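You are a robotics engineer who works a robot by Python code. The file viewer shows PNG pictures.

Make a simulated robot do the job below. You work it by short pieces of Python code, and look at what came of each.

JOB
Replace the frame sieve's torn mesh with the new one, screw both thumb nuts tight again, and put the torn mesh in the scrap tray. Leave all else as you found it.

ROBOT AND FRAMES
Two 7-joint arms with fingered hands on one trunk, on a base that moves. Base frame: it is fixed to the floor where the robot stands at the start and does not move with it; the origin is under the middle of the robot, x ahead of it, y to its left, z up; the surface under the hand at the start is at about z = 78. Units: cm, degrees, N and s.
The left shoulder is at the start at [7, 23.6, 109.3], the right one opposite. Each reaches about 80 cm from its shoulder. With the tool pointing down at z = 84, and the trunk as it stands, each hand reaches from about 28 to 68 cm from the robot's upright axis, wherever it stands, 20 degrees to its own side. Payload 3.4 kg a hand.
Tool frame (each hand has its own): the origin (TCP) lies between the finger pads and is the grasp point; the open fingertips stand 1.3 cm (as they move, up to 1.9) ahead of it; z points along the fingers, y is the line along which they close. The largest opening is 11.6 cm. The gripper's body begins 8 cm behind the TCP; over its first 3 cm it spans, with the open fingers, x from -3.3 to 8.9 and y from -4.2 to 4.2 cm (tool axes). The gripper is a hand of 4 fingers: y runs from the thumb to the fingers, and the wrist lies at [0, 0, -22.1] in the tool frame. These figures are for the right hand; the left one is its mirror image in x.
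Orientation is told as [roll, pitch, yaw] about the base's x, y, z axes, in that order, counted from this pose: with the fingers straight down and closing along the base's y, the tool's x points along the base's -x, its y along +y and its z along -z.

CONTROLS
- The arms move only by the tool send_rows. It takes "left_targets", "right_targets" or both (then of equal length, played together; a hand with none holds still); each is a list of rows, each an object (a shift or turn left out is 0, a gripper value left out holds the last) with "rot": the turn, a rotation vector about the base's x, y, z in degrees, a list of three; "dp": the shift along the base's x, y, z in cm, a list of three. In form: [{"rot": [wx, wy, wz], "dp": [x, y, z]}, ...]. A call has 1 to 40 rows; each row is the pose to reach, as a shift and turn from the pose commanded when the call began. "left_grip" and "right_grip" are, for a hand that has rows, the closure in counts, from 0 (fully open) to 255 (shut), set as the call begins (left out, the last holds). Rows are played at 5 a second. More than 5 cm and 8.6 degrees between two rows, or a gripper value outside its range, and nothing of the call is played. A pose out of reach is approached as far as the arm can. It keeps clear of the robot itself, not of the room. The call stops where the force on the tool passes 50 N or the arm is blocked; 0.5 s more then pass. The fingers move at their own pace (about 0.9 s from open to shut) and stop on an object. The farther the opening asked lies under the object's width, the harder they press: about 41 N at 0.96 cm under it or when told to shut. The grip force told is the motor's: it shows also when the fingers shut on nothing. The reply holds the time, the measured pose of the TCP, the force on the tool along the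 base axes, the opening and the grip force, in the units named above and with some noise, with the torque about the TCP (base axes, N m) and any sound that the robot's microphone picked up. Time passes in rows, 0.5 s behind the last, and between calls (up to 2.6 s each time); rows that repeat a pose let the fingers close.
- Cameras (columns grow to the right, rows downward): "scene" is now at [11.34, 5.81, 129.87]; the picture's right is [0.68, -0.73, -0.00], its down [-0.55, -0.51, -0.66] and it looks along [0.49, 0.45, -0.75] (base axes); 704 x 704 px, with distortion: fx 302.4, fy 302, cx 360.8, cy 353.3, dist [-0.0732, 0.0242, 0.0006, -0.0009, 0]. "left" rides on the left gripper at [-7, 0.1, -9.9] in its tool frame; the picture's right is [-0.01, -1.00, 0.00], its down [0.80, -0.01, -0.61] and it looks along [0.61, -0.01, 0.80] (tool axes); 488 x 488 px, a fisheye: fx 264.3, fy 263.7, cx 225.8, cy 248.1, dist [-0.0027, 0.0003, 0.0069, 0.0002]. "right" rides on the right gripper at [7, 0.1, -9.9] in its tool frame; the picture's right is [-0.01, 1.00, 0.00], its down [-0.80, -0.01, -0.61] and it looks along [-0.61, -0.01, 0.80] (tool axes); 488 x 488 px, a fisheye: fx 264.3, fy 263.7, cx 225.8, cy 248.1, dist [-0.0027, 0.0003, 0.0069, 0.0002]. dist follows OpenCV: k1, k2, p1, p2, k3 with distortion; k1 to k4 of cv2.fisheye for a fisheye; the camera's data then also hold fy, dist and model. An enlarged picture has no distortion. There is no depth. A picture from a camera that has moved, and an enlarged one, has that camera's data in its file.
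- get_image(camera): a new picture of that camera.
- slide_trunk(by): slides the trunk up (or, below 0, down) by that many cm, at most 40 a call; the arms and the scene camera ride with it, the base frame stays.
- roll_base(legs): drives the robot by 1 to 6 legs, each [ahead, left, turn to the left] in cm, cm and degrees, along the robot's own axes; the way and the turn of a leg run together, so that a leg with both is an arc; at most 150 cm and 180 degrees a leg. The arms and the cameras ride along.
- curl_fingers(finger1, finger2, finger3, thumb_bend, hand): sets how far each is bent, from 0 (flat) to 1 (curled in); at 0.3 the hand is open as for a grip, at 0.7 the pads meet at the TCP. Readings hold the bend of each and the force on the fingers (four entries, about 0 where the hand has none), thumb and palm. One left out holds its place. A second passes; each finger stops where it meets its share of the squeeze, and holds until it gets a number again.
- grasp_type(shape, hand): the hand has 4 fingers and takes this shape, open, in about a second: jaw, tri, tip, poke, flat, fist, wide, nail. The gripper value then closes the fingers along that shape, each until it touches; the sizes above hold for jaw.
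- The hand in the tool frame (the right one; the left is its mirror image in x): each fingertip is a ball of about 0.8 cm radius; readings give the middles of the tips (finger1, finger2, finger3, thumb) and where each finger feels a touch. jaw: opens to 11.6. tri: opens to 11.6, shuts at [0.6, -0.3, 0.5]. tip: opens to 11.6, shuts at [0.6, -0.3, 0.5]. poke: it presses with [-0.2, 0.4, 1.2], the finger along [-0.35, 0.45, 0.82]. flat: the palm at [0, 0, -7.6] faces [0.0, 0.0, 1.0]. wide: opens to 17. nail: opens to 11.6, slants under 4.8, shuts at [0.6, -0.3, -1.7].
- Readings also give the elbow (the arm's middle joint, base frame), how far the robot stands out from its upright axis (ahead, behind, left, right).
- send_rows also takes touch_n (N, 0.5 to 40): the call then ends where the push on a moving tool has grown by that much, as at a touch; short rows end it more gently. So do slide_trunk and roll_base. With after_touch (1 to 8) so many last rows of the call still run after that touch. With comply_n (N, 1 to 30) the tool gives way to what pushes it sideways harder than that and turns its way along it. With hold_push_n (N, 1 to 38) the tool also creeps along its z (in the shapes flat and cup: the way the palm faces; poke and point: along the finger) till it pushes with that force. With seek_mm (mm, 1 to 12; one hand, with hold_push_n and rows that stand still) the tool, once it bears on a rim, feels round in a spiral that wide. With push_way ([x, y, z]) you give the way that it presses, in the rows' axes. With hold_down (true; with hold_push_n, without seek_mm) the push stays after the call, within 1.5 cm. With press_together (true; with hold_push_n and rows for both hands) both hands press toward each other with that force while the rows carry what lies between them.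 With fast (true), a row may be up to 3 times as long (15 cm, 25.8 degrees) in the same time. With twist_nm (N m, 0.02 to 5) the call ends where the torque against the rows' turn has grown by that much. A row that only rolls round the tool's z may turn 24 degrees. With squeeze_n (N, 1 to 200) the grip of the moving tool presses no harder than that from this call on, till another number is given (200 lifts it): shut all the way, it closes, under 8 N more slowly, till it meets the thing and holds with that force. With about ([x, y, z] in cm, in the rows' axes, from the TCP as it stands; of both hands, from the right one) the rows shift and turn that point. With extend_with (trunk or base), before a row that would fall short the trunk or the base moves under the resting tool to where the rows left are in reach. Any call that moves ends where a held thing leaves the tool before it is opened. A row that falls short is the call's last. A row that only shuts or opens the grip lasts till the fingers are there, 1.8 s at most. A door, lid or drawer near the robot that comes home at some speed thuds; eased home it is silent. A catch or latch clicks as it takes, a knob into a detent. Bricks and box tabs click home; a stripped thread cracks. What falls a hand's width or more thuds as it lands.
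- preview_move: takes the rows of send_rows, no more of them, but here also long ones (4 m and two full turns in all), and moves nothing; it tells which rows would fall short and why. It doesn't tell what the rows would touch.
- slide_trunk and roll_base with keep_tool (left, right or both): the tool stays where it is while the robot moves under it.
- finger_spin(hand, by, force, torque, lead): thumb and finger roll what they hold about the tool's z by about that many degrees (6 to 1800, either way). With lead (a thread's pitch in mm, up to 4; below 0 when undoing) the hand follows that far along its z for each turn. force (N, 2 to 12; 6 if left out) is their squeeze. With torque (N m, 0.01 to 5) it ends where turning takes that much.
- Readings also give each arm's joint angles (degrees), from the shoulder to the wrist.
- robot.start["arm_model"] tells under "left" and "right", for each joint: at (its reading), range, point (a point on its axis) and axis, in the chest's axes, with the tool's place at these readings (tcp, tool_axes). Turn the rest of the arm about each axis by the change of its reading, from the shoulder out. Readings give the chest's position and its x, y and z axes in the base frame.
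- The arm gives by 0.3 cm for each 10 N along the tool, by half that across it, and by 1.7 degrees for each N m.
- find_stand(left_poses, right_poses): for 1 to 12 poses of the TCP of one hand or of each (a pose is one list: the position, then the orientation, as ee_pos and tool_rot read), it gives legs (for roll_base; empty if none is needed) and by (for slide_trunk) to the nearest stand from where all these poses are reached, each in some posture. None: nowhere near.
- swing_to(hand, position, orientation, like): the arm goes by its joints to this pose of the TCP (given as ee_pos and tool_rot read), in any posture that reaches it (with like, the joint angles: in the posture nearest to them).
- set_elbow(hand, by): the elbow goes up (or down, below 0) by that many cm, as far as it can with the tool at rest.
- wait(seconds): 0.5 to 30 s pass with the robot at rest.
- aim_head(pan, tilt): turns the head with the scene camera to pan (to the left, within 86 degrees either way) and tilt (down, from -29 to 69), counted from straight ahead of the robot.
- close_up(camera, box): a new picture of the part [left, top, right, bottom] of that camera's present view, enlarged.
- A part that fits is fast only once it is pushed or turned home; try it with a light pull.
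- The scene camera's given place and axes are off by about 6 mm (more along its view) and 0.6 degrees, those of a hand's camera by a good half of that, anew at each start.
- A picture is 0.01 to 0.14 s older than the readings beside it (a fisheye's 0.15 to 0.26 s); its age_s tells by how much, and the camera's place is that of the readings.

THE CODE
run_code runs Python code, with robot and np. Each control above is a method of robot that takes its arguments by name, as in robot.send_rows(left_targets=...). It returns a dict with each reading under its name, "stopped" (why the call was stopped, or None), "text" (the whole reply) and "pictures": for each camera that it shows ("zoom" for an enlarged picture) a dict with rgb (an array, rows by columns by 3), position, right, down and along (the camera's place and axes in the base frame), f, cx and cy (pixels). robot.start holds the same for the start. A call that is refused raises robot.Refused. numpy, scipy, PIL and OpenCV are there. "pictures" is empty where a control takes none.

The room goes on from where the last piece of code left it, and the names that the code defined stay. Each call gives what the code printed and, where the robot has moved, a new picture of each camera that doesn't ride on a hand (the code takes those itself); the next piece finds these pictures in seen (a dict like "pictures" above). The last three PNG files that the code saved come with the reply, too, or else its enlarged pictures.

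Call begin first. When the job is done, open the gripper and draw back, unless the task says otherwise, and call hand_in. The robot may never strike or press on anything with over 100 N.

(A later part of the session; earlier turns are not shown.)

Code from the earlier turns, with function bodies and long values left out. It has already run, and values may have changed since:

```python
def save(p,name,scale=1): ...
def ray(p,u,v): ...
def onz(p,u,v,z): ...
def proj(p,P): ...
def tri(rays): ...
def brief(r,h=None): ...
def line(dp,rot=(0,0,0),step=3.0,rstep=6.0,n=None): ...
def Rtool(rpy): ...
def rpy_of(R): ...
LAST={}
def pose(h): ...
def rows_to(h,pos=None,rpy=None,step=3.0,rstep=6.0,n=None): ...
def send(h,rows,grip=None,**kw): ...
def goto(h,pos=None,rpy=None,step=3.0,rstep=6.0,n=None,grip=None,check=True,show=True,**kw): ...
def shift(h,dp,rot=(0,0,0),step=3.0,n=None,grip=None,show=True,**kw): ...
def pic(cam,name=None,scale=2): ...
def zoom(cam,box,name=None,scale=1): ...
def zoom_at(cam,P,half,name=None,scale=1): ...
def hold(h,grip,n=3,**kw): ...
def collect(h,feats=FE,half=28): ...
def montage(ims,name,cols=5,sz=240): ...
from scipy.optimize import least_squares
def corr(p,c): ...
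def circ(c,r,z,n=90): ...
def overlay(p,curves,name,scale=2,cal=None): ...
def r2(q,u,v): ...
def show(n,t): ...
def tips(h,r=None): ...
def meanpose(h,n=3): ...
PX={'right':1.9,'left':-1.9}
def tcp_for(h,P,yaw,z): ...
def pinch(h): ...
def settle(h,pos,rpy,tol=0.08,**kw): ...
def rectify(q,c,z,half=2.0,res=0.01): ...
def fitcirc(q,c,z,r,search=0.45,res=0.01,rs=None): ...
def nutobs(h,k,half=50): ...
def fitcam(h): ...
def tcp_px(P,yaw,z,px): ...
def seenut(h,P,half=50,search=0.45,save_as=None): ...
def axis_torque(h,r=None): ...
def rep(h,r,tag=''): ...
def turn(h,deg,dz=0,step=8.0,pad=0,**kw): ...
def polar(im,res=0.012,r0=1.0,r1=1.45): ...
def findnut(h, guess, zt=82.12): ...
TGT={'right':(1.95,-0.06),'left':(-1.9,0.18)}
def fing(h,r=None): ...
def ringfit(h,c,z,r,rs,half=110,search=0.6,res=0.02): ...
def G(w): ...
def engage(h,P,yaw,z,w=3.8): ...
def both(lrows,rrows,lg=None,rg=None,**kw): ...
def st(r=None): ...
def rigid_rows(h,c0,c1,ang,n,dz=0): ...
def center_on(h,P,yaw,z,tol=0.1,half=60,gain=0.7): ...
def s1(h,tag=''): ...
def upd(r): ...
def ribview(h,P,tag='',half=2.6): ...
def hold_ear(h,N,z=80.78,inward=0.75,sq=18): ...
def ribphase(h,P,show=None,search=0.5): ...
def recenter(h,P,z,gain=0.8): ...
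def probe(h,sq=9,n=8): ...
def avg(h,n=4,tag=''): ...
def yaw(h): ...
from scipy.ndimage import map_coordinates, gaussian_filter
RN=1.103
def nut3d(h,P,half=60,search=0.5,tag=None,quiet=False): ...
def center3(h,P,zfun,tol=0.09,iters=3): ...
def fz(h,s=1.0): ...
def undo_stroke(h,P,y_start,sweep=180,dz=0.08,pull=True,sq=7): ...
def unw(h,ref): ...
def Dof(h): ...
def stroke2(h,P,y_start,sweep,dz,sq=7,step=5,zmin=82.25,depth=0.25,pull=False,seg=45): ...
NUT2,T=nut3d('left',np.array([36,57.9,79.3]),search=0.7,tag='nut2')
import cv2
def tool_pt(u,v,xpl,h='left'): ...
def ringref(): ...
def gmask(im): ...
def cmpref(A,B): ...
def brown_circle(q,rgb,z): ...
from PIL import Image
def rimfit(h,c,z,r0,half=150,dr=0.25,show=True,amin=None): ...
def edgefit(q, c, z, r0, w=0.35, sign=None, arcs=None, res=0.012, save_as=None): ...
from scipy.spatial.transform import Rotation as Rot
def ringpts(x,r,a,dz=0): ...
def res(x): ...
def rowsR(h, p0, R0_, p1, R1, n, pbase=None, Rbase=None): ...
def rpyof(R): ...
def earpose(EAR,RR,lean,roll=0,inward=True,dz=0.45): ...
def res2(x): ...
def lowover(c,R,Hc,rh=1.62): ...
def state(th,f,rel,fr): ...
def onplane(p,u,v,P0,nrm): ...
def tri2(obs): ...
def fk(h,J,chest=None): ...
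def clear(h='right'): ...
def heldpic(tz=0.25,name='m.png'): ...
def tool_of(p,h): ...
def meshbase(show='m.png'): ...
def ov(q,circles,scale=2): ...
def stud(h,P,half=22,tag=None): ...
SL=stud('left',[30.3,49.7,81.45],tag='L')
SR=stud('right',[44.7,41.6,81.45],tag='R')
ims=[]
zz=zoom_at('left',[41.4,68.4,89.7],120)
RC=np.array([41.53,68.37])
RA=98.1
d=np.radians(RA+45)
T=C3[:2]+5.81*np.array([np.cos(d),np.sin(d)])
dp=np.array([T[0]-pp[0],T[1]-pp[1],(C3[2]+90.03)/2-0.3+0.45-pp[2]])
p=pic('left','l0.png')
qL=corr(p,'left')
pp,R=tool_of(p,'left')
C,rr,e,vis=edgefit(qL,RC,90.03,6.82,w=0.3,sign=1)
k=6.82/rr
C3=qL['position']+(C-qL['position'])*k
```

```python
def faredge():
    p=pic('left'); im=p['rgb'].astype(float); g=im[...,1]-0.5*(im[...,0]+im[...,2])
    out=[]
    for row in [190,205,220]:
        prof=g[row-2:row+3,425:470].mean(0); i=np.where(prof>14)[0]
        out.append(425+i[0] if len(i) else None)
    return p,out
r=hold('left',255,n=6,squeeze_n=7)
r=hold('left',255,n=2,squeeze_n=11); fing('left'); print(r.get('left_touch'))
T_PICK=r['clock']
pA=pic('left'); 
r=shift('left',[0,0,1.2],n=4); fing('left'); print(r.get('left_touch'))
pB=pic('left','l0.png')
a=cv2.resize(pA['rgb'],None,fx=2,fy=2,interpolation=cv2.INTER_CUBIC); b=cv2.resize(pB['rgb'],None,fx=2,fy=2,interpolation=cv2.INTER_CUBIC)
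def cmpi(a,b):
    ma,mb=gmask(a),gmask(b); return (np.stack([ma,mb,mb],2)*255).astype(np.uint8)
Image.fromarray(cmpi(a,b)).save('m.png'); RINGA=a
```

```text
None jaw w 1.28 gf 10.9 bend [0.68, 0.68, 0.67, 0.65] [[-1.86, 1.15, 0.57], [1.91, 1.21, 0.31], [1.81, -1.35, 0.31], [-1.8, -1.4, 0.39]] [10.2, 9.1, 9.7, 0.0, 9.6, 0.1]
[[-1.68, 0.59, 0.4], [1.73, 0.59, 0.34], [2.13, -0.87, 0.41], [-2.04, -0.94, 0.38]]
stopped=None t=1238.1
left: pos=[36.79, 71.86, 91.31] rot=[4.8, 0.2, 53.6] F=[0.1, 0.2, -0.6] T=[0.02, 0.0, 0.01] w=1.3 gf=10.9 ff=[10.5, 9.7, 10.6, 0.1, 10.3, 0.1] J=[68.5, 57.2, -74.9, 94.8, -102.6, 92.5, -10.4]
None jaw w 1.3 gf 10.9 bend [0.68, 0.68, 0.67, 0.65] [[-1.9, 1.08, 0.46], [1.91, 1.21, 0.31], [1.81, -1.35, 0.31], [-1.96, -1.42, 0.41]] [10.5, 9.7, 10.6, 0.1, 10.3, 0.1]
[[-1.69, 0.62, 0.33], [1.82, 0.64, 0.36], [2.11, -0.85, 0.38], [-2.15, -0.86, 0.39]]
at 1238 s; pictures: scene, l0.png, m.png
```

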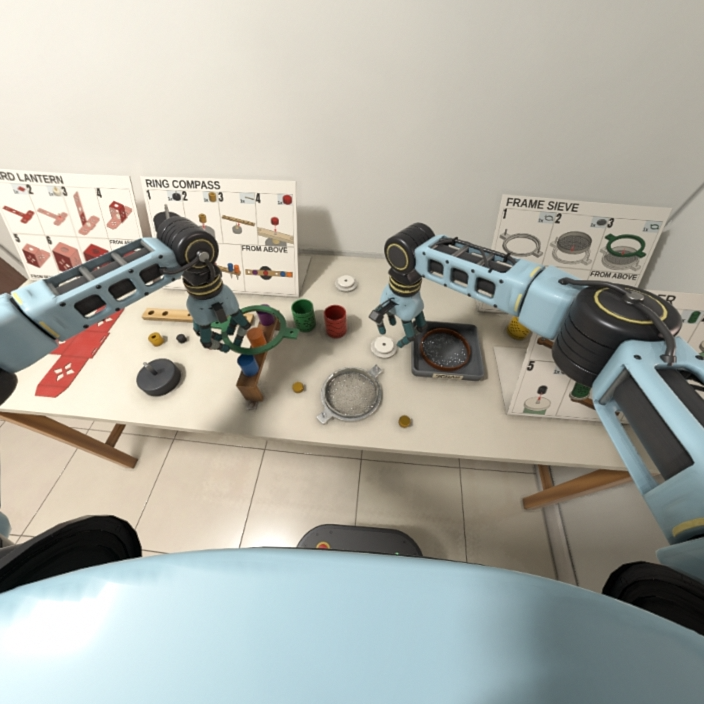

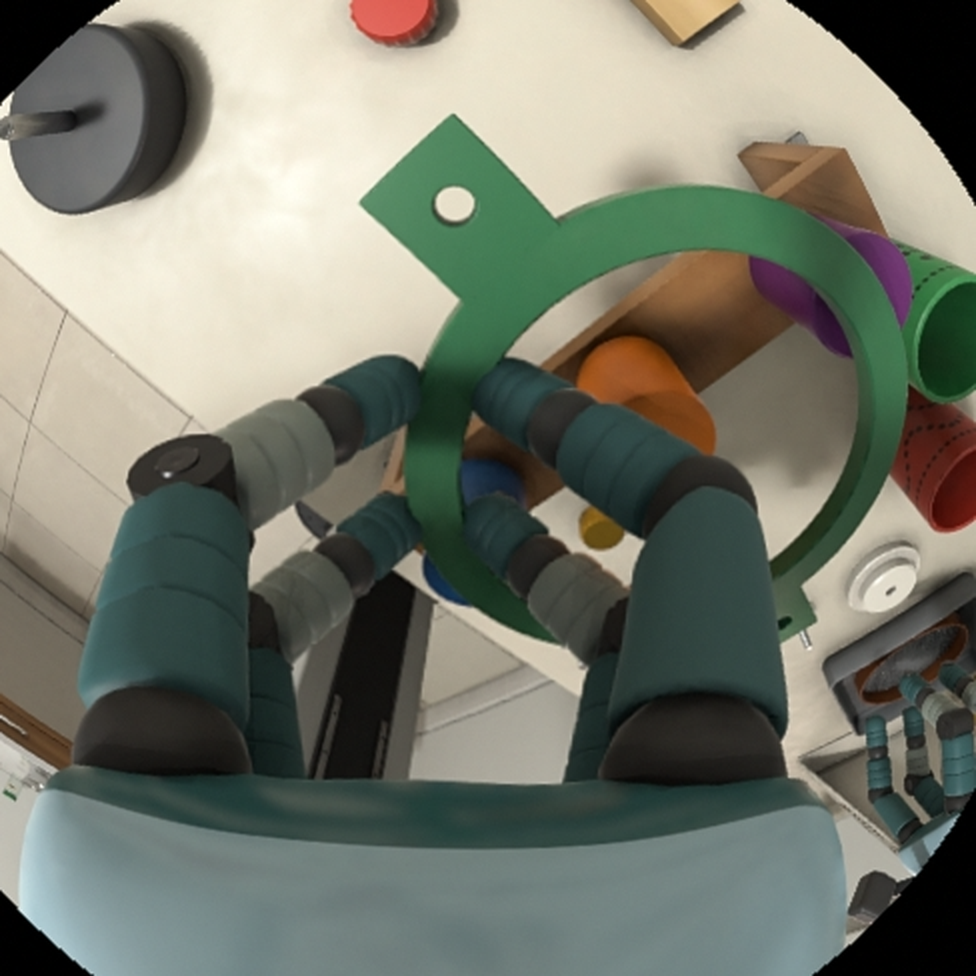

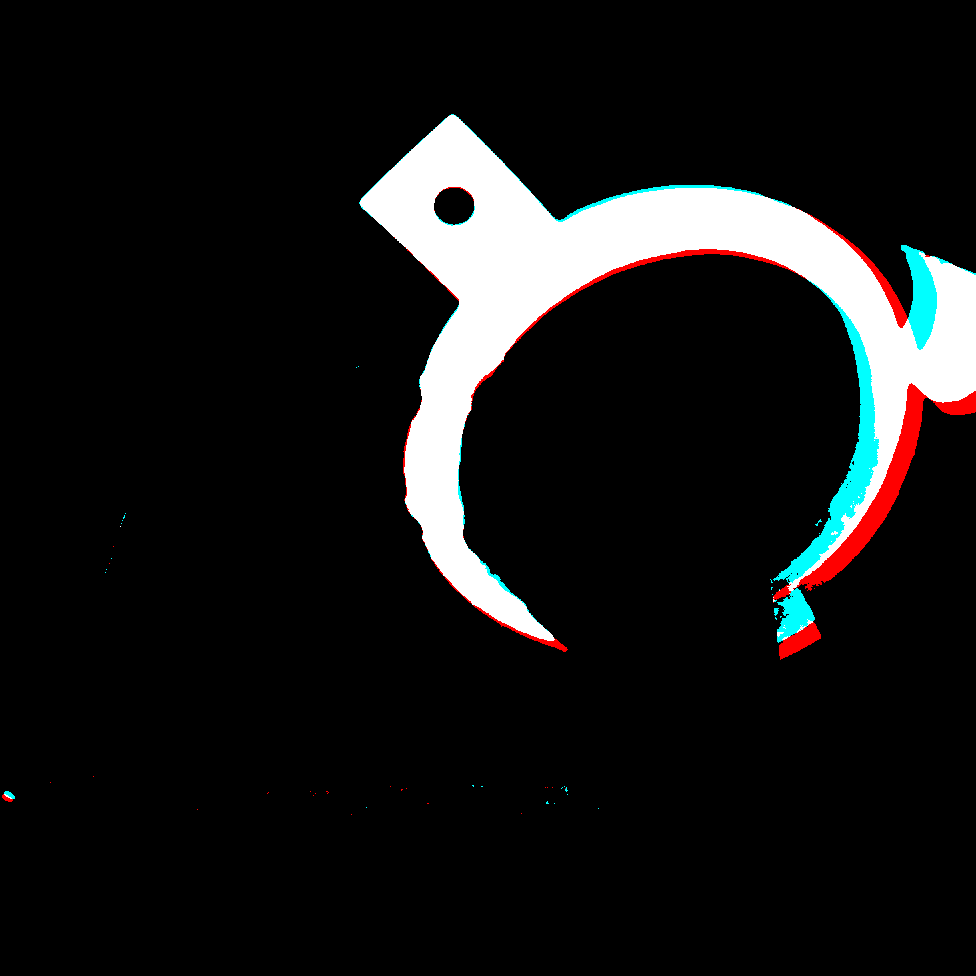

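```python
from scipy.spatial import cKDTree
def ring_edges():
    E=[];N=[]
    a0=np.degrees(np.arcsin(1.2/6.82))
    for s_ in [0,180]:
        a=np.radians(np.arange(a0,180-a0,0.25)+s_); E.append(6.82*np.stack([np.cos(a),np.sin(a)],1)); N.append(np.stack([np.cos(a),np.sin(a)],1))
    a=np.radians(np.arange(0,360,0.25)); E.append(5.5*np.stack([np.cos(a),np.sin(a)],1)); N.append(-np.stack([np.cos(a),np.sin(a)],1))
    for sx in [1,-1]:
        for sy in [1,-1]:
            x=np.arange(6.72,9.7,0.03); E.append(np.stack([sx*x,0*x+sy*1.2],1)); N.append(np.tile([0,sy],(len(x),1)))
        y=np.arange(-1.2,1.2,0.03); E.append(np.stack([0*y+sx*9.7,y],1)); N.append(np.tile([sx,0],(len(y),1)))
        a=np.radians(np.arange(0,360,4)); E.append(np.stack([sx*8.27+0.4*np.cos(a),0.4*np.sin(a)],1)); N.append(-np.stack([np.cos(a),np.sin(a)],1))
    return np.vstack(E),np.vstack(N).astype(float)
RE,RN_=ring_edges()
def ring_sil(q,x):
    R=Rot.from_rotvec(x[3:]).as_matrix(); o=R.T@(np.array(q['position'])-x[:3])
    vis=((o[:2]-RE)*RN_).sum(1)>0
    return proj(q,x[:3]+np.c_[RE,np.where(vis,-0.57,-0.03)]@R.T)
def ringpose(p,h,x0,name='fit.png'):
    q=corr(p,h); im=cv2.resize(p['rgb'],None,fx=2,fy=2,interpolation=cv2.INTER_CUBIC)
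    f=cv2.GaussianBlur(im.astype(np.float32),(0,0),1.0)
    m=gmask(f).astype(np.uint8); m=cv2.morphologyEx(m,cv2.MORPH_OPEN,np.ones((3,3),np.uint8))
    cs,_=cv2.findContours(m,cv2.RETR_LIST,cv2.CHAIN_APPROX_NONE); pts=np.vstack([c[:,0] for c in cs if len(c)>60]).astype(float)
    # move each contour point to the strongest edge near it
    g=sum(cv2.Sobel(f[...,k],cv2.CV_32F,1,0)**2+cv2.Sobel(f[...,k],cv2.CV_32F,0,1)**2 for k in range(3))**.5
    ms=cv2.GaussianBlur(m.astype(np.float32),(0,0),2.5); nx=cv2.Sobel(ms,cv2.CV_32F,1,0); ny=cv2.Sobel(ms,cv2.CV_32F,0,1)
    pts=pts[::3]; ii=pts[:,1].astype(int); jj=pts[:,0].astype(int); nn=np.stack([nx[ii,jj],ny[ii,jj]],1); nn/=np.linalg.norm(nn,axis=1,keepdims=True)+1e-9
    t=np.arange(-3,3.1,0.25); v=map_coordinates(g,[pts[:,1][:,None]+t*nn[:,1][:,None],pts[:,0][:,None]+t*nn[:,0][:,None]],order=1)
    ok=v.max(1)>90; pts=(pts+t[v.argmax(1)][:,None]*nn)[ok]; P=(pts+.5)/2-.5
    x=x0.copy()
    for thr in [12,5,2]:
        dd=cKDTree(ring_sil(q,x)).query(P)[0]; S=P[dd<thr]
        sol=least_squares(lambda x:cKDTree(ring_sil(q,x)).query(S)[0],x,loss='cauchy',f_scale=thr/6,diff_step=None,x_scale=[1,1,1,.1,.1,.1]); x=sol.x
    vis=im.copy()
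    for u in ring_sil(q,x)[::8]: cv2.circle(vis,(int(u[0]*2+1),int(u[1]*2+1)),1,(255,0,0),-1)
    if name: Image.fromarray(vis).save(name)
    R=Rot.from_rotvec(x[3:]).as_matrix()
    print('ring',x[:3].round(2),'rpy',Rot.from_matrix(R).as_euler('xyz',degrees=True).round(1),'normal',R[:,2].round(3),'n',len(S),'err',np.median(np.abs(sol.fun)).round(2))
    return x,R
x0=np.r_[41.6,68.3,90.0,Rot.from_euler('z',98.1,degrees=True).as_rotvec()]
xa,Ra=ringpose(pA,'left',x0,None)
x0[2]=90.8
xb,Rb=ringpose(pB,'left',x0)
print(tool_of(pB,'left')[0])
```

```text
ring [41.6  68.22 89.98] rpy [-0.2  0.3 97.6] normal [-0.005  0.004  1.   ] n 463 err 0.33
ring [41.58 68.23 90.75] rpy [ 2.6 -2.2 97.6] normal [ 0.05  -0.032  0.998] n 518 err 0.33
[36.87636842 71.74846524 91.34662174]
at 1238 s; pictures: fit.png
```

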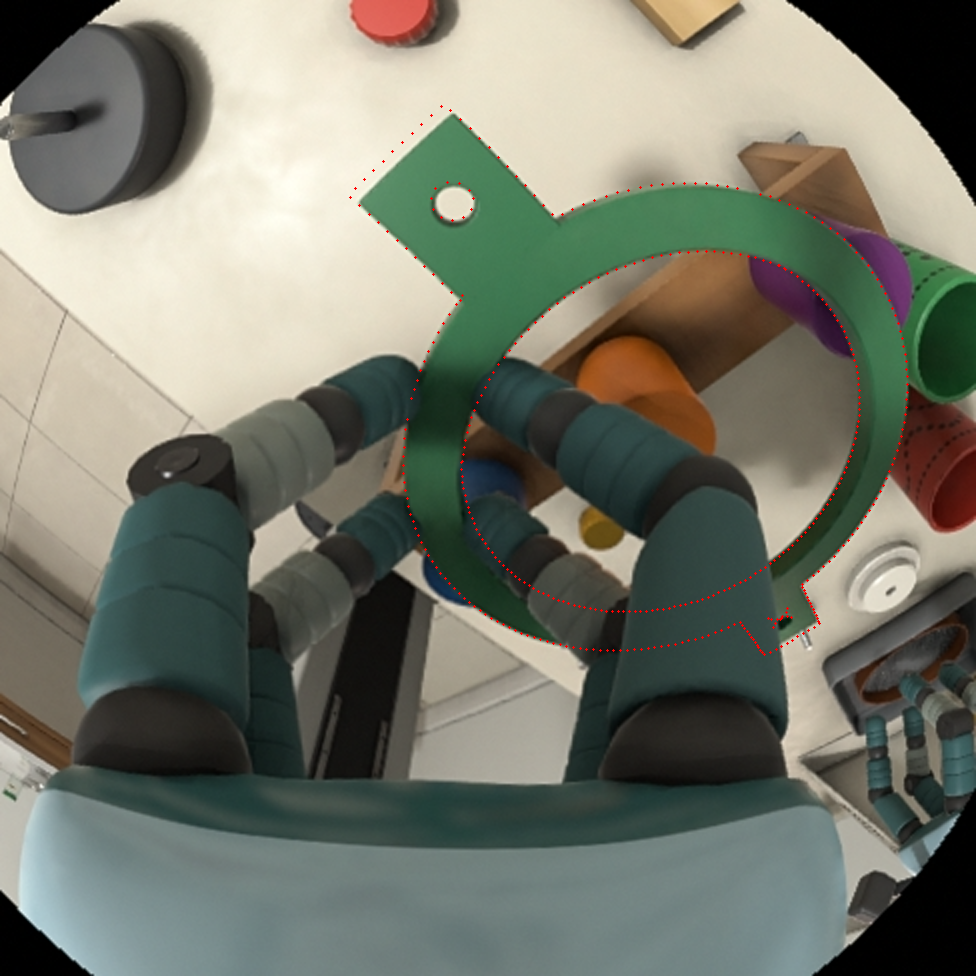

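```python
RE[np.abs(RE[:,0])>9.6,0]*=9.48/9.7
SCN=(SL+SR)/2; AXL=np.degrees(np.arctan2(*(SL-SR)[1::-1])); print(SCN,AXL)
hp,hR=tool_of(pB,'left')
Rt=Rot.from_euler('z',AXL,degrees=True).as_matrix(); D=Rt@Rb.T
ct=np.array([SCN[0],SCN[1],82.65]); hp1=ct+D@(hp-xb[:3]); hR1=D@hR; print(hp1.round(2),rpyof(hR1).round(1))
pu=hp+[0,0,2.2]; pv=np.array([hp1[0],hp1[1]+1.5,91.0]); pm=np.array([(pu[0]+hp1[0])/2,(pu[1]+hp1[1])/2-2,93.5]); Rm=Rot.from_rotvec(Rot.from_matrix(D).as_rotvec()*0.6).as_matrix()@hR
rows=rowsR('left',hp,hR,pu,hR,2)+rowsR('left',pu,hR,pm,Rm,7,hp,hR)+rowsR('left',pm,Rm,pv,hR1,5,hp,hR)+rowsR('left',pv,hR1,hp1+[0,0,1.2],hR1,3,hp,hR)+rowsR('left',hp1+[0,0,1.2],hR1,hp1,hR1,2,hp,hR)
t=robot.preview_move(left_targets=rows)['text']; print(t[:200]); assert t.startswith('every row')
r=send('left',rows+[rows[-1]]*2); brief(r,'left'); fing('left')
def look_holes(zh):
    global ims; ims=[]; out=[]
    for h,S in [('left',SL),('right',SR)]:
        z=zoom_at(h,[S[0],S[1],zh],24); q=corr(z,h)
        C,rr,vis=fitcirc(q,S,zh,0.4,search=0.7,res=0.005,rs=[0.38,0.39,0.4,0.41,0.42,0.43])
        o=q['position']; Sp=o+(S-o)*(o[2]-zh)/(o[2]-S[2])
        n=vis.shape[0]; cv2.drawMarker(vis,(int(n/2-(Sp[1]-S[1])/0.005),int(n/2-(Sp[0]-S[0])/0.005)),(0,0,255),cv2.MARKER_CROSS,20,1)
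        print(h,'hole',C.round(2),rr,'stud-hole',(S-C)[:2].round(2)); ims.append(vis); out.append(C)
    montage(ims,'m.png',2,560); return out
pB=pic('left'); xb,Rb=ringpose(pB,'left',np.r_[ct,Rot.from_matrix(Rt).as_rotvec()])
HL,HR=look_holes(xb[2])
```

```text
[37.685 45.54  81.45 ] 150.36680624095575
[32.01 43.92 82.89] [ 1.500e+00 -1.000e-01  1.061e+02]
every row is in reach
left fingertips at the last pose, as now bent (base frame): [[30.4, 45.6, 82.6], [31.4, 41.9, 82.6], [33.8, 42.6, 82.5], [32.8, 46.3, 82.5]]
stopped=None t=1243.1
left: pos=[32.1, 44.09, 82.92] rot=[1.4, -0.4, 106.0] F=[-0.9, 0.3, -1.8] T=[0.02, 0.07, 0.02] w=1.22 gf=11.3 ff=[10.4, 9.4, 10.0, 0.0, 10.1, 0.0] J=[60.2, 26.1, -85.9, 103.2, -117.0, 87.7, 82.7]
None jaw w 1.22 gf 11.3 bend [0.68, 0.68, 0.67, 0.65] [[-1.91, 1.14, 0.5], [1.88, 1.09, 0.38], [1.81, -1.35, 0.31], [-1.8, -1.42, 0.41]] [10.4, 9.4, 10.0, 0.0, 10.1, 0.0]
ring [37.72 45.51 82.57] rpy [  1.3  -1.2 150. ] normal [0.029 0.009 1.   ] n 403 err 0.28
left hole [30.64 49.58 82.57] 0.38 stud-hole [-0.15  0.05]
right hole [45.11 41.34 82.57] 0.38 stud-hole [-0.23  0.12]
at 1243 s; pictures: scene, fit.png, m.png
```

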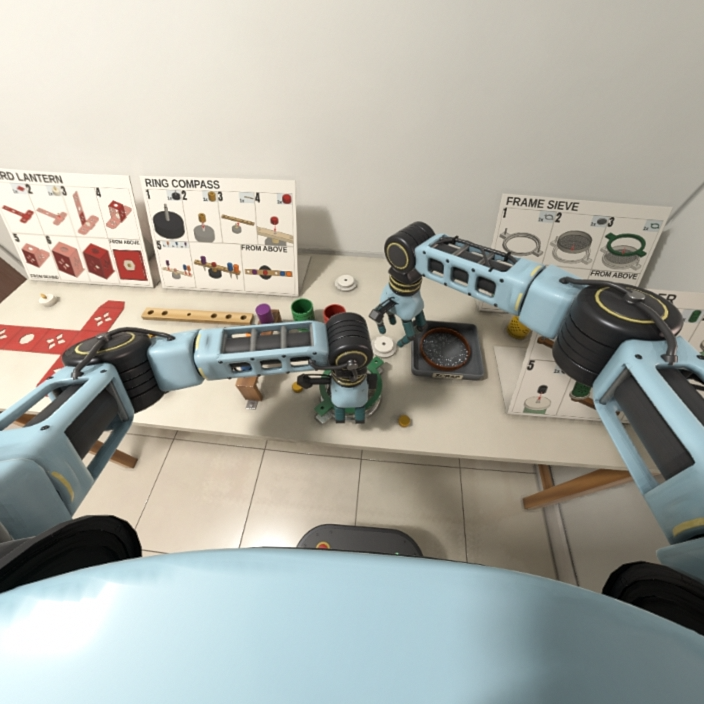

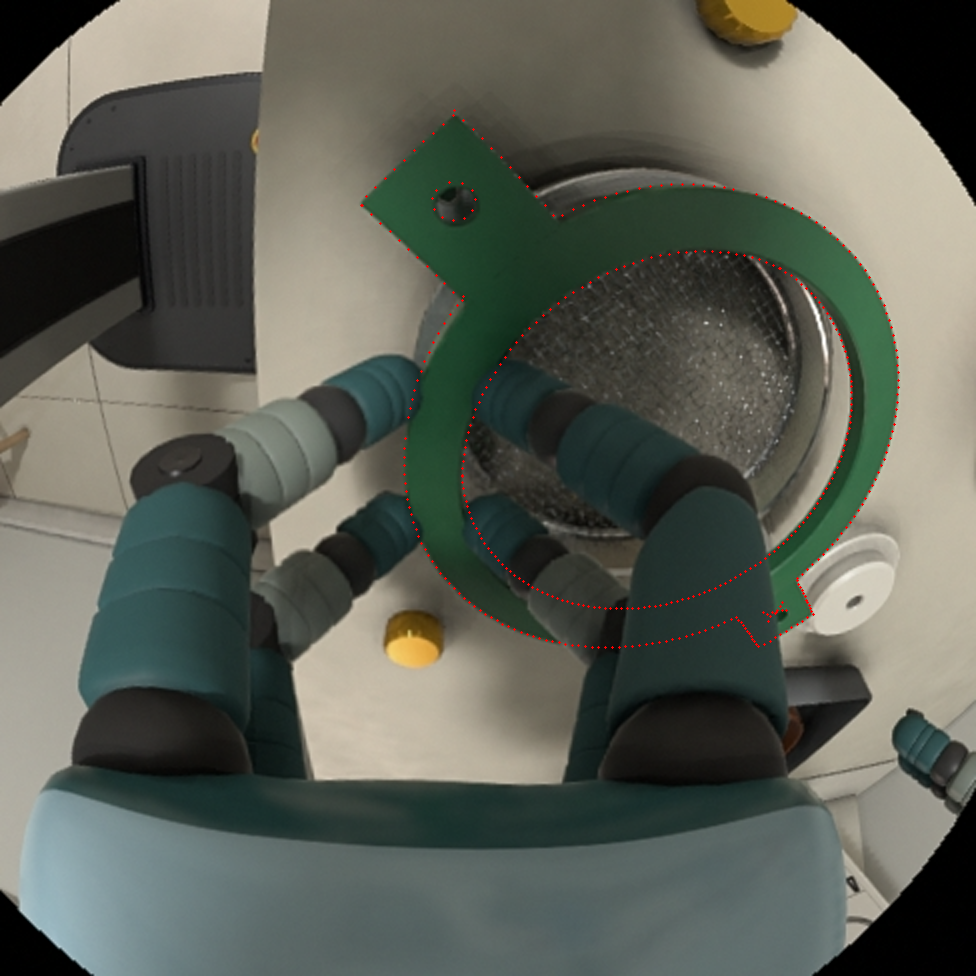

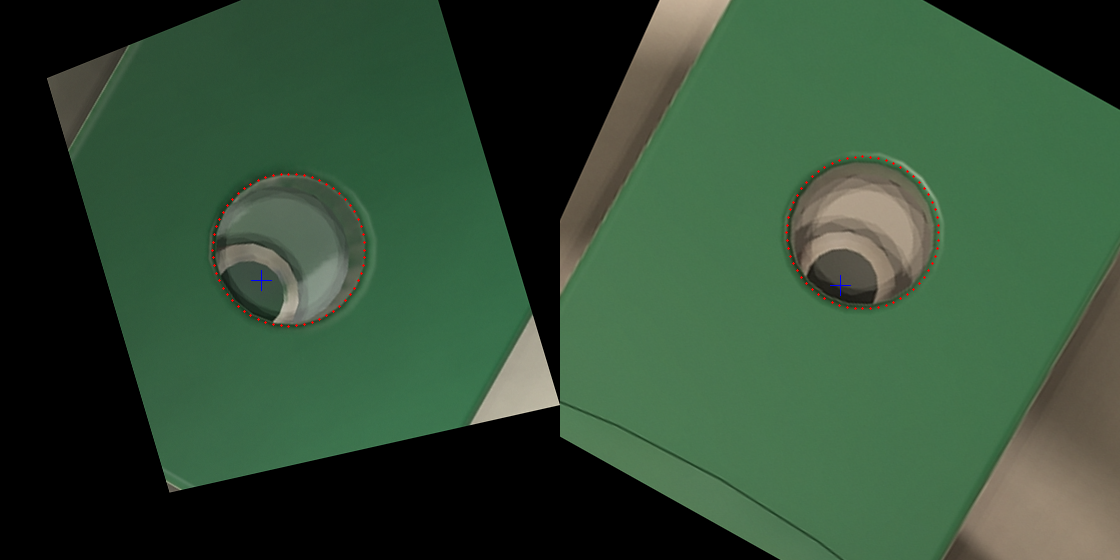

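```python
hp,hR=tool_of(pB,'left')
ab=(xb[:3]-hp).tolist(); rv=[0.6,-1.95,0]
rows=[dict(dp=[-0.105,0.055,-0.1],rot=[0.3,-1.0,0]),dict(dp=[-0.21,0.11,-0.2],rot=rv),dict(dp=[-0.21,0.11,-0.3],rot=rv)]+[dict(dp=[-0.21,0.11,-0.3-0.2*i],rot=rv) for i in range(1,7)]
r=send('left',rows,about=ab,touch_n=2.5); brief(r,'left'); fing('left')
pB=pic('left'); xb,Rb=ringpose(pB,'left',np.r_[SCN[0],SCN[1],r['left_ee_pos'][2]-0.2,Rot.from_matrix(Rt).as_rotvec()],None)
HL,HR=look_holes(xb[2])
s=zoom_at('scene',np.array([37.6,45.6,80]),40,'sz.png')
```

```text
stopped=None t=1245.4
left: pos=[31.82, 44.15, 81.32] rot=[-0.7, -0.4, 106.0] F=[0.2, 0.2, -0.7] T=[-0.01, 0.05, 0.0] w=1.22 gf=10.9 ff=[10.3, 9.6, 10.3, 0.0, 10.1, 0.0] J=[58.8, 26.4, -87.7, 103.5, -120.9, 85.5, 83.7]
None jaw w 1.22 gf 10.9 bend [0.68, 0.68, 0.67, 0.65] [[-1.91, 1.14, 0.5], [1.91, 1.22, 0.36], [1.81, -1.35, 0.31], [-1.8, -1.42, 0.41]] [10.3, 9.6, 10.3, 0.0, 10.1, 0.0]
ring [37.53 45.7  81.01] rpy [  0.2   0.2 149.9] normal [-0.001  0.005  1.   ] n 341 err 0.23
left hole [30.44 49.78 81.01] 0.38 stud-hole [ 0.05 -0.16]
right hole [44.88 41.57 81.01] 0.38 stud-hole [-0.01 -0.12]
at 1245 s; pictures: scene, m.png, sz.png
```

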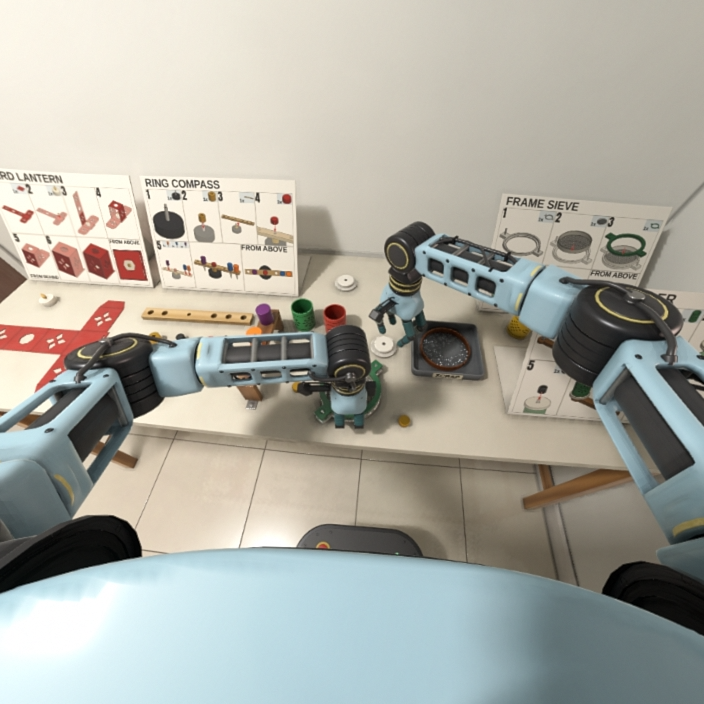

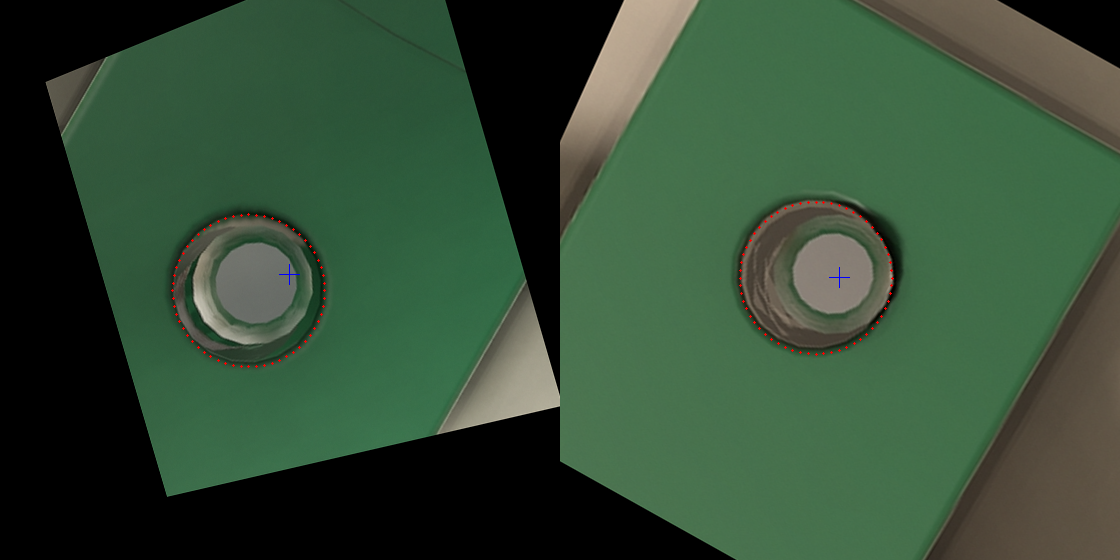

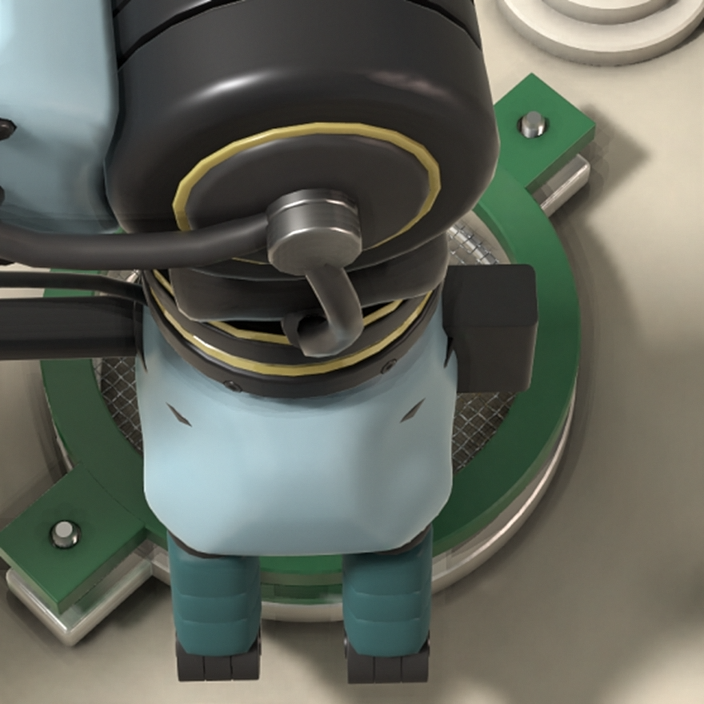

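```python
r=shift('left',[0.02,-0.06,-0.35],n=3,touch_n=2.5)
r=hold('left',255,n=2,squeeze_n=4)
r=hold('left',G(3.2),n=4); fing('left'); brief(r,'left')
r=shift('left',[0,0,2.5],n=5,touch_n=3)
r=goto('left',[37.6,45.6,88],[0,0,-29],step=2.0,rstep=8,grip=G(9))
upd(robot.wait(seconds=0.7))
pB=pic('left'); xb,Rb=ringpose(pB,'left',np.r_[37.6,45.6,80.72,Rot.from_matrix(Rt).as_rotvec()])
s=zoom_at('scene',np.array([37.6,45.6,80]),40,'sz.png')
```

```text
stopped=None t=1246.5
left: pos=[31.84, 44.09, 80.96] rot=[-0.8, -0.4, 106.0] F=[-0.2, -0.1, -1.4] T=[-0.05, 0.1, -0.03] w=1.26 gf=10.6 ff=[10.6, 10.0, 10.3, 0.0, 10.4, 0.0] J=[58.5, 26.4, -87.9, 103.4, -121.2, 85.2, 83.8]
None jaw w 3.21 gf 0.1 bend [0.59, 0.59, 0.59, 0.59] [[-1.84, 2.34, 0.48], [1.89, 2.43, 0.51], [1.91, -2.46, 0.54], [-1.89, -2.46, 0.37]] [0.0, 0.0, 0.0, 0.0, 0.1, 0.0]
stopped=None t=1248.9
left: pos=[31.66, 44.13, 80.91] rot=[-0.6, -0.3, 106.2] F=[1.4, 1.1, 0.4] T=[-0.02, -0.02, -0.02] w=3.21 gf=0.1 ff=[0.0, 0.0, 0.0, 0.0, 0.1, 0.0] J=[58.6, 26.4, -87.9, 103.2, -121.1, 85.1, 83.6]
stopped=None t=1250.4
left: pos=[31.64, 44.12, 83.43] rot=[-0.8, -0.3, 106.2] F=[-0.7, -0.4, -0.2] T=[-0.03, -0.07, 0.02] w=3.21 gf=0.1 ff=[0.0, 0.1, 0.0, 0.0, 0.0, 0.1] J=[60.4, 26.9, -86.1, 105.9, -118.9, 88.1, 84.6]
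stopped=None t=1254.2
left: pos=[37.68, 46.01, 87.87] rot=[-2.5, 0.2, -27.2] F=[3.5, 14.9, -5.6] T=[-1.46, 0.73, 1.15] w=8.88 gf=0.1 ff=[0.0, 0.0, 0.1, 0.0, 0.0, 0.1] J=[75.9, 26.3, -91.8, 95.1, -101.4, 82.0, -57.7]
ring [37.81 45.59 80.67] rpy [ 1.000e-01 -4.000e-01  1.495e+02] normal [ 0.007 -0.002  1.   ] n 353 err 0.21
at 1255 s; pictures: scene, fit.png, sz.png
```

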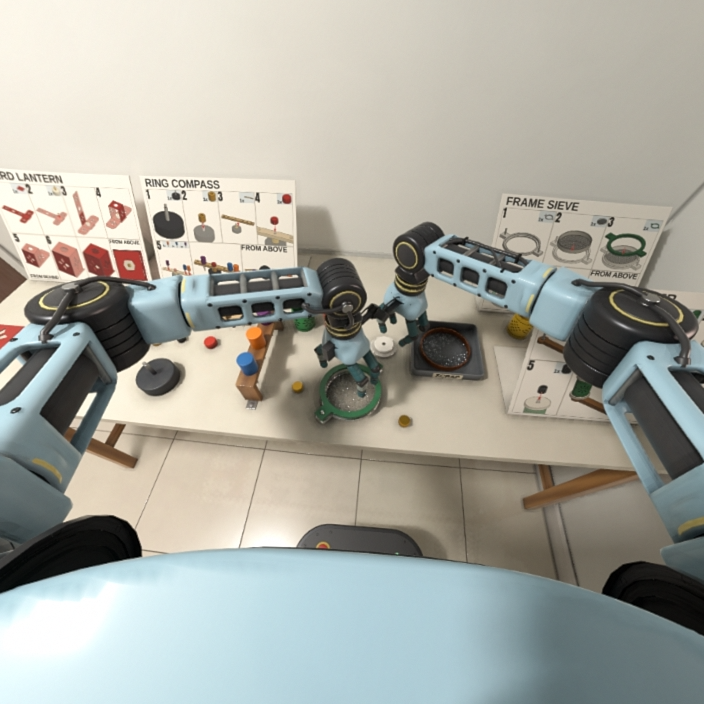

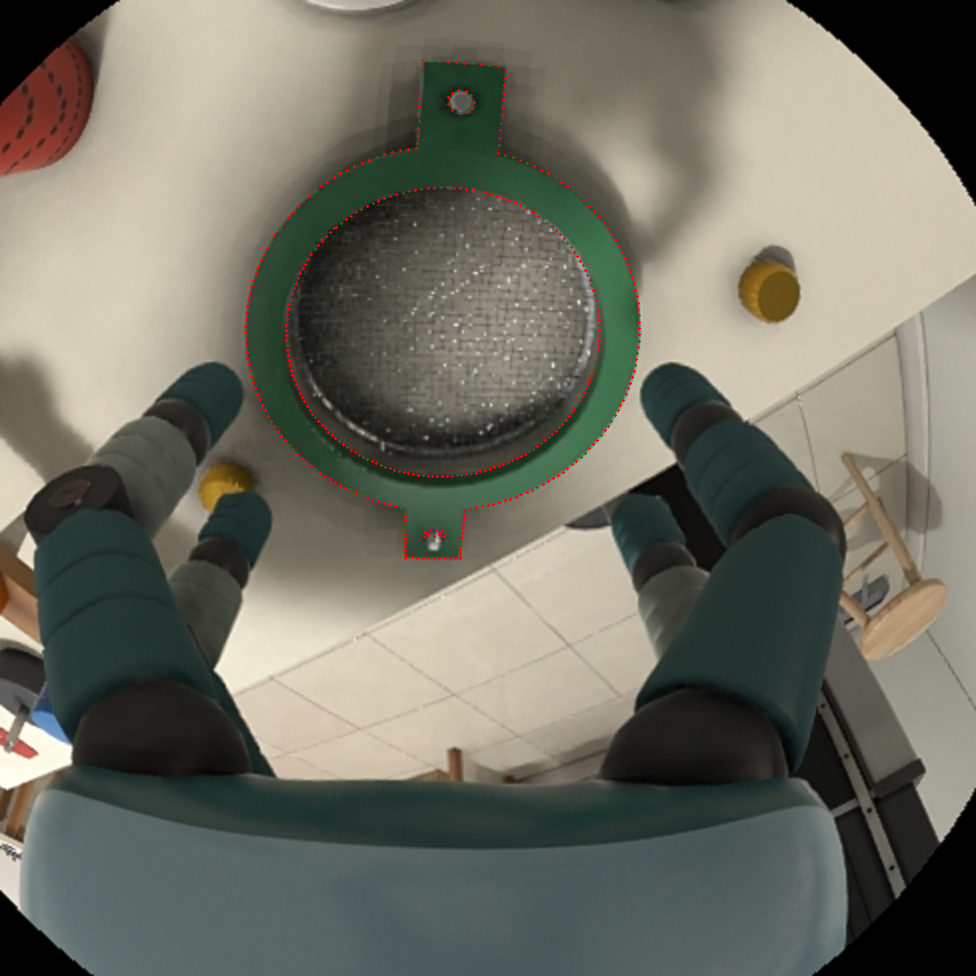

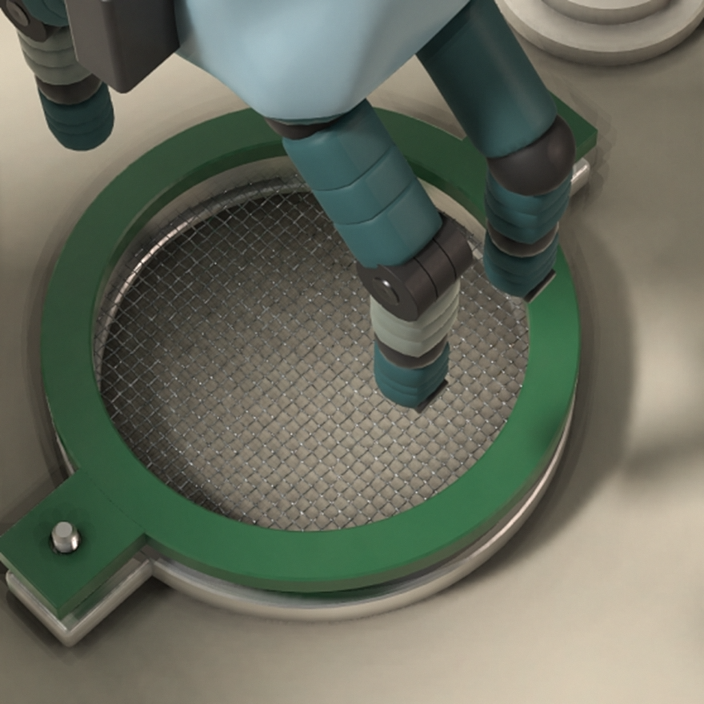

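```python
r=shift('left',[-1.5,3,0],rot=(0,0,20),n=4)
brief(r,'right')
r=goto('right',[46,30,92],[0,0,-29],step=2.0)
brief(r,'left')
upd(robot.wait(seconds=0.5))
pl=pic('left','l0.png'); pr=pic('right','r0.png')
print(LAST['text'][-200:])
```

```text
stopped=None t=1256.2
left: pos=[36.33, 48.61, 87.88] rot=[-0.1, 0.0, -9.3] F=[-0.8, -0.1, 0.1] T=[0.0, -0.02, 0.01] w=8.88 gf=0.1 ff=[0.0, 0.1, 0.0, 0.0, 0.1, 0.0] J=[75.5, 31.8, -91.7, 101.8, -104.2, 83.3, -38.4]
stopped=None t=1256.2
right: pos=[50.87, 38.23, 87.75] rot=[-0.2, 0.3, -28.8] F=[-0.6, 0.2, 0.6] T=[-0.01, 0.0, 0.02] w=3.53 gf=0.0 ff=[0.0, 0.0, 0.0, 0.0, 0.0, 0.0] J=[80.8, 9.2, -95.5, 57.0, 86.2, -79.2, -2.5]
stopped=None t=1258.0
right: pos=[45.78, 30.12, 91.99] rot=[0.1, 0.1, -28.8] F=[0.1, -0.5, 0.5] T=[-0.01, 0.02, 0.01] w=3.52 gf=0.0 ff=[0.0, 0.1, 0.0, 0.1, 0.1, 0.0] J=[84.6, 33.1, -94.0, 91.2, 85.2, -82.9, 7.6]
stopped=None t=1258.0
left: pos=[36.37, 48.59, 87.88] rot=[0.0, 0.1, -9.3] F=[-0.4, -0.4, 0.3] T=[-0.01, 0.01, 0.0] w=8.88 gf=0.1 ff=[0.1, 0.0, 0.0, 0.0, 0.0, 0.0] J=[75.5, 31.7, -91.7, 101.6, -104.1, 83.3, -38.5]
 42.7]
chest position: [-4.93, 33.02, 120.69]
chest axes: [[0.9844, 0.1762, -0.0032], [-0.1762, 0.9844, 0.0001], [0.0031, 0.0005, 1.0]]
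head pan, tilt: [5.1, 55.0]
stops so far: 1, the hardest at 94 N
at 1258 s; pictures: scene, l0.png, r0.png
```

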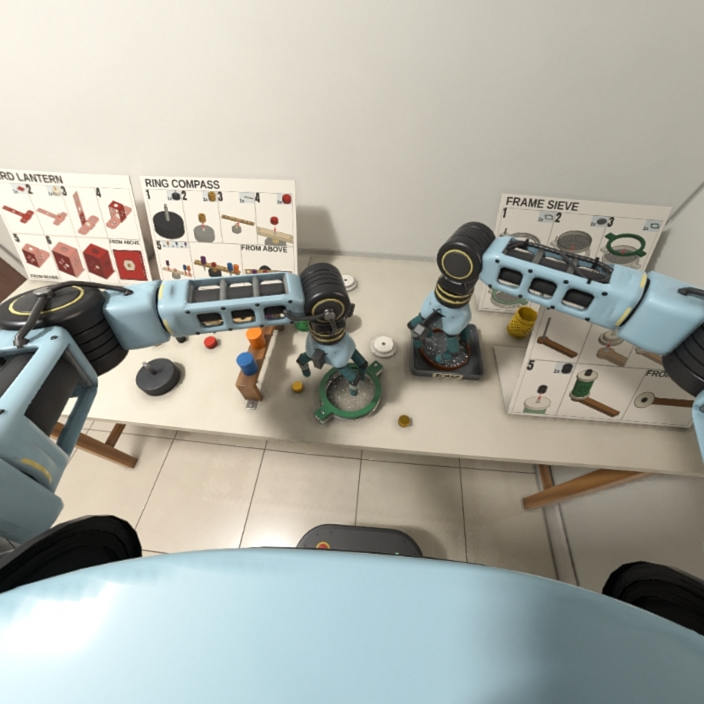

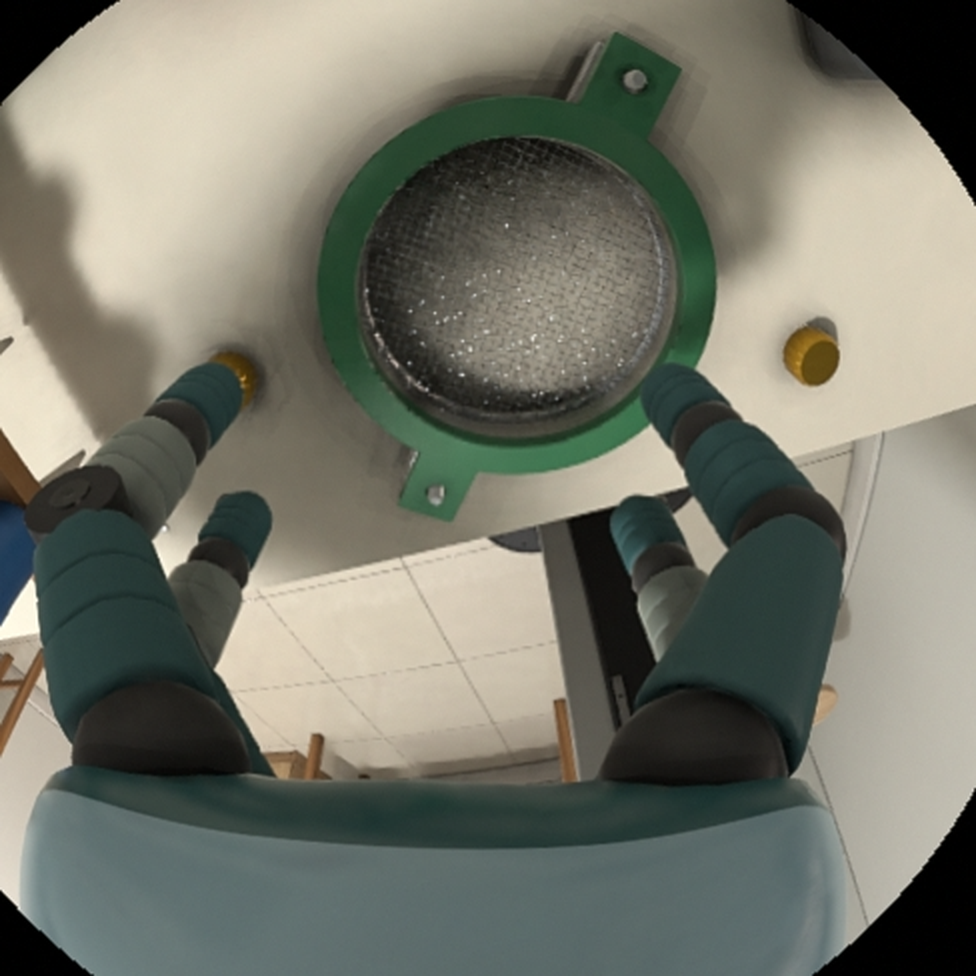

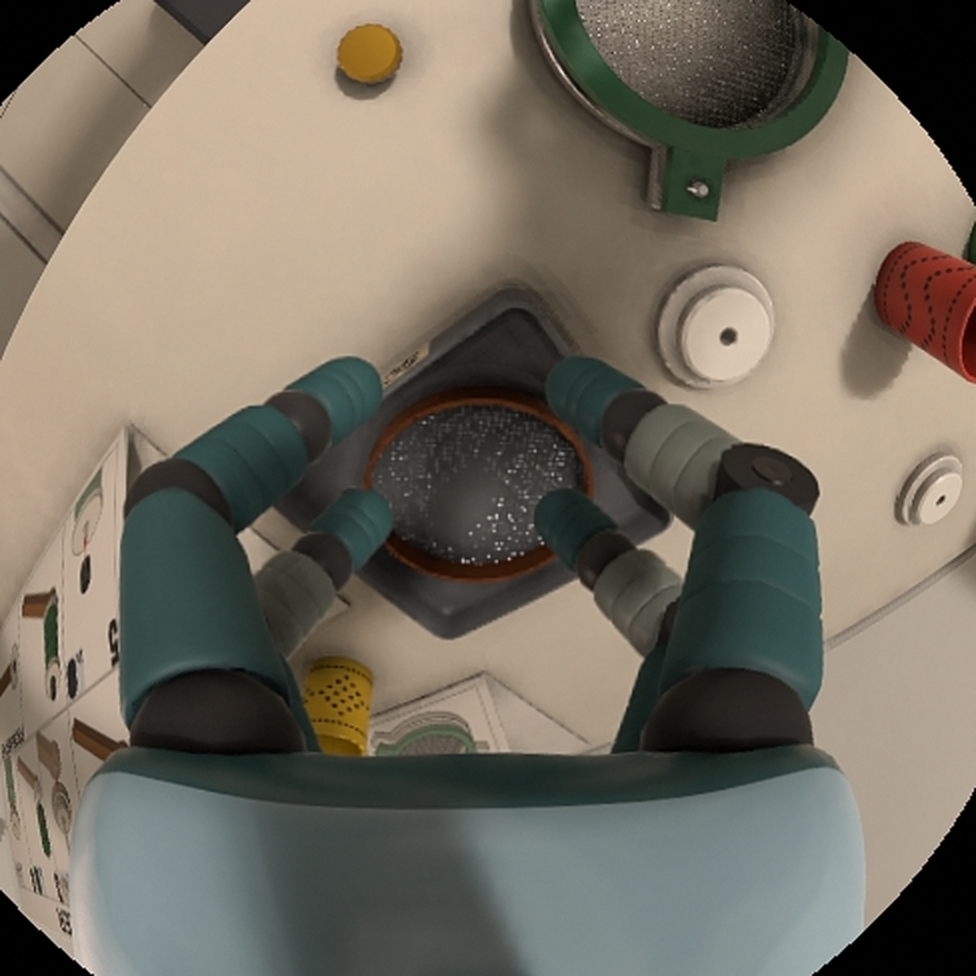

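```python
r=goto('right',[44,26,95],[0,0,-29],step=2.5)
r=upd(robot.grasp_type(shape='tip',hand='left'))
r=goto('left',tcp_for('left',SL,-30,85.5),[0,0,-30],step=2.5,grip=G(3.6))
r=goto('left',tcp_for('left',NUT2,-80,85.5),[0,0,-80],step=2.0,touch_n=5)
r=goto('left',tcp_for('left',NUT2,-80,82),[0,0,-80],step=1.0,touch_n=3)
upd(robot.wait(seconds=0.5)); ims=[]
C,T=nut3d('left',np.array([NUT2[0],NUT2[1],79.3]),tag='n2'); montage(ims,'m.png',1,500)
p=pic('left','l0.png'); s=zoom_at('scene',np.array([35,60,84]),50,'sz.png'); print(PX,RN,TGT)
```

```text
stopped=None t=1260.1
right: pos=[44.12, 25.92, 94.9] rot=[0.4, -0.2, -28.8] F=[-0.3, 0.4, 0.1] T=[0.0, 0.01, -0.01] w=3.52 gf=0.0 ff=[0.1, 0.0, 0.1, 0.1, 0.0, 0.0] J=[89.4, 42.6, -95.1, 101.8, 87.9, -84.3, 8.3]
stopped=None t=1262.4
left: pos=[28.68, 50.69, 85.55] rot=[0.2, -0.4, -29.9] F=[0.0, -0.1, -0.2] T=[0.02, -0.01, 0.0] w=4.04 gf=2.2 ff=[0.0, 0.0, 0.1, 0.0, 0.0, 0.1] J=[73.9, 43.2, -98.2, 119.7, -110.5, 79.2, -50.7]
stopped=None t=1267.6
left: pos=[35.81, 59.57, 85.42] rot=[-0.4, 0.2, -79.8] F=[0.3, 0.5, 0.5] T=[-0.06, 0.02, 0.0] w=3.5 gf=0.0 ff=[0.0, 0.0, 0.1, 0.0, 0.1, 0.0] J=[78.3, 47.8, -98.7, 103.1, -101.8, 75.4, -122.6]
stopped=None t=1269.5
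left: pos=[35.57, 59.5, 81.97] rot=[0.0, 0.3, -79.9] F=[0.0, -0.1, -0.1] T=[-0.02, -0.02, -0.02] w=3.5 gf=0.1 ff=[0.1, 0.0, 0.0, 0.0, 0.0, 0.0] J=[74.8, 46.5, -100.4, 100.8, -105.3, 71.4, -122.1]
   left nut3d [36.   57.8  79.37] r=1.109 tool [-1.76  0.13  2.58] n=135
{'right': 1.9, 'left': -1.9} 1.103 {'right': (2.03, -0.04), 'left': (-1.88, 0.05)}
at 1270 s; pictures: scene, m.png, l0.png, sz.png
```

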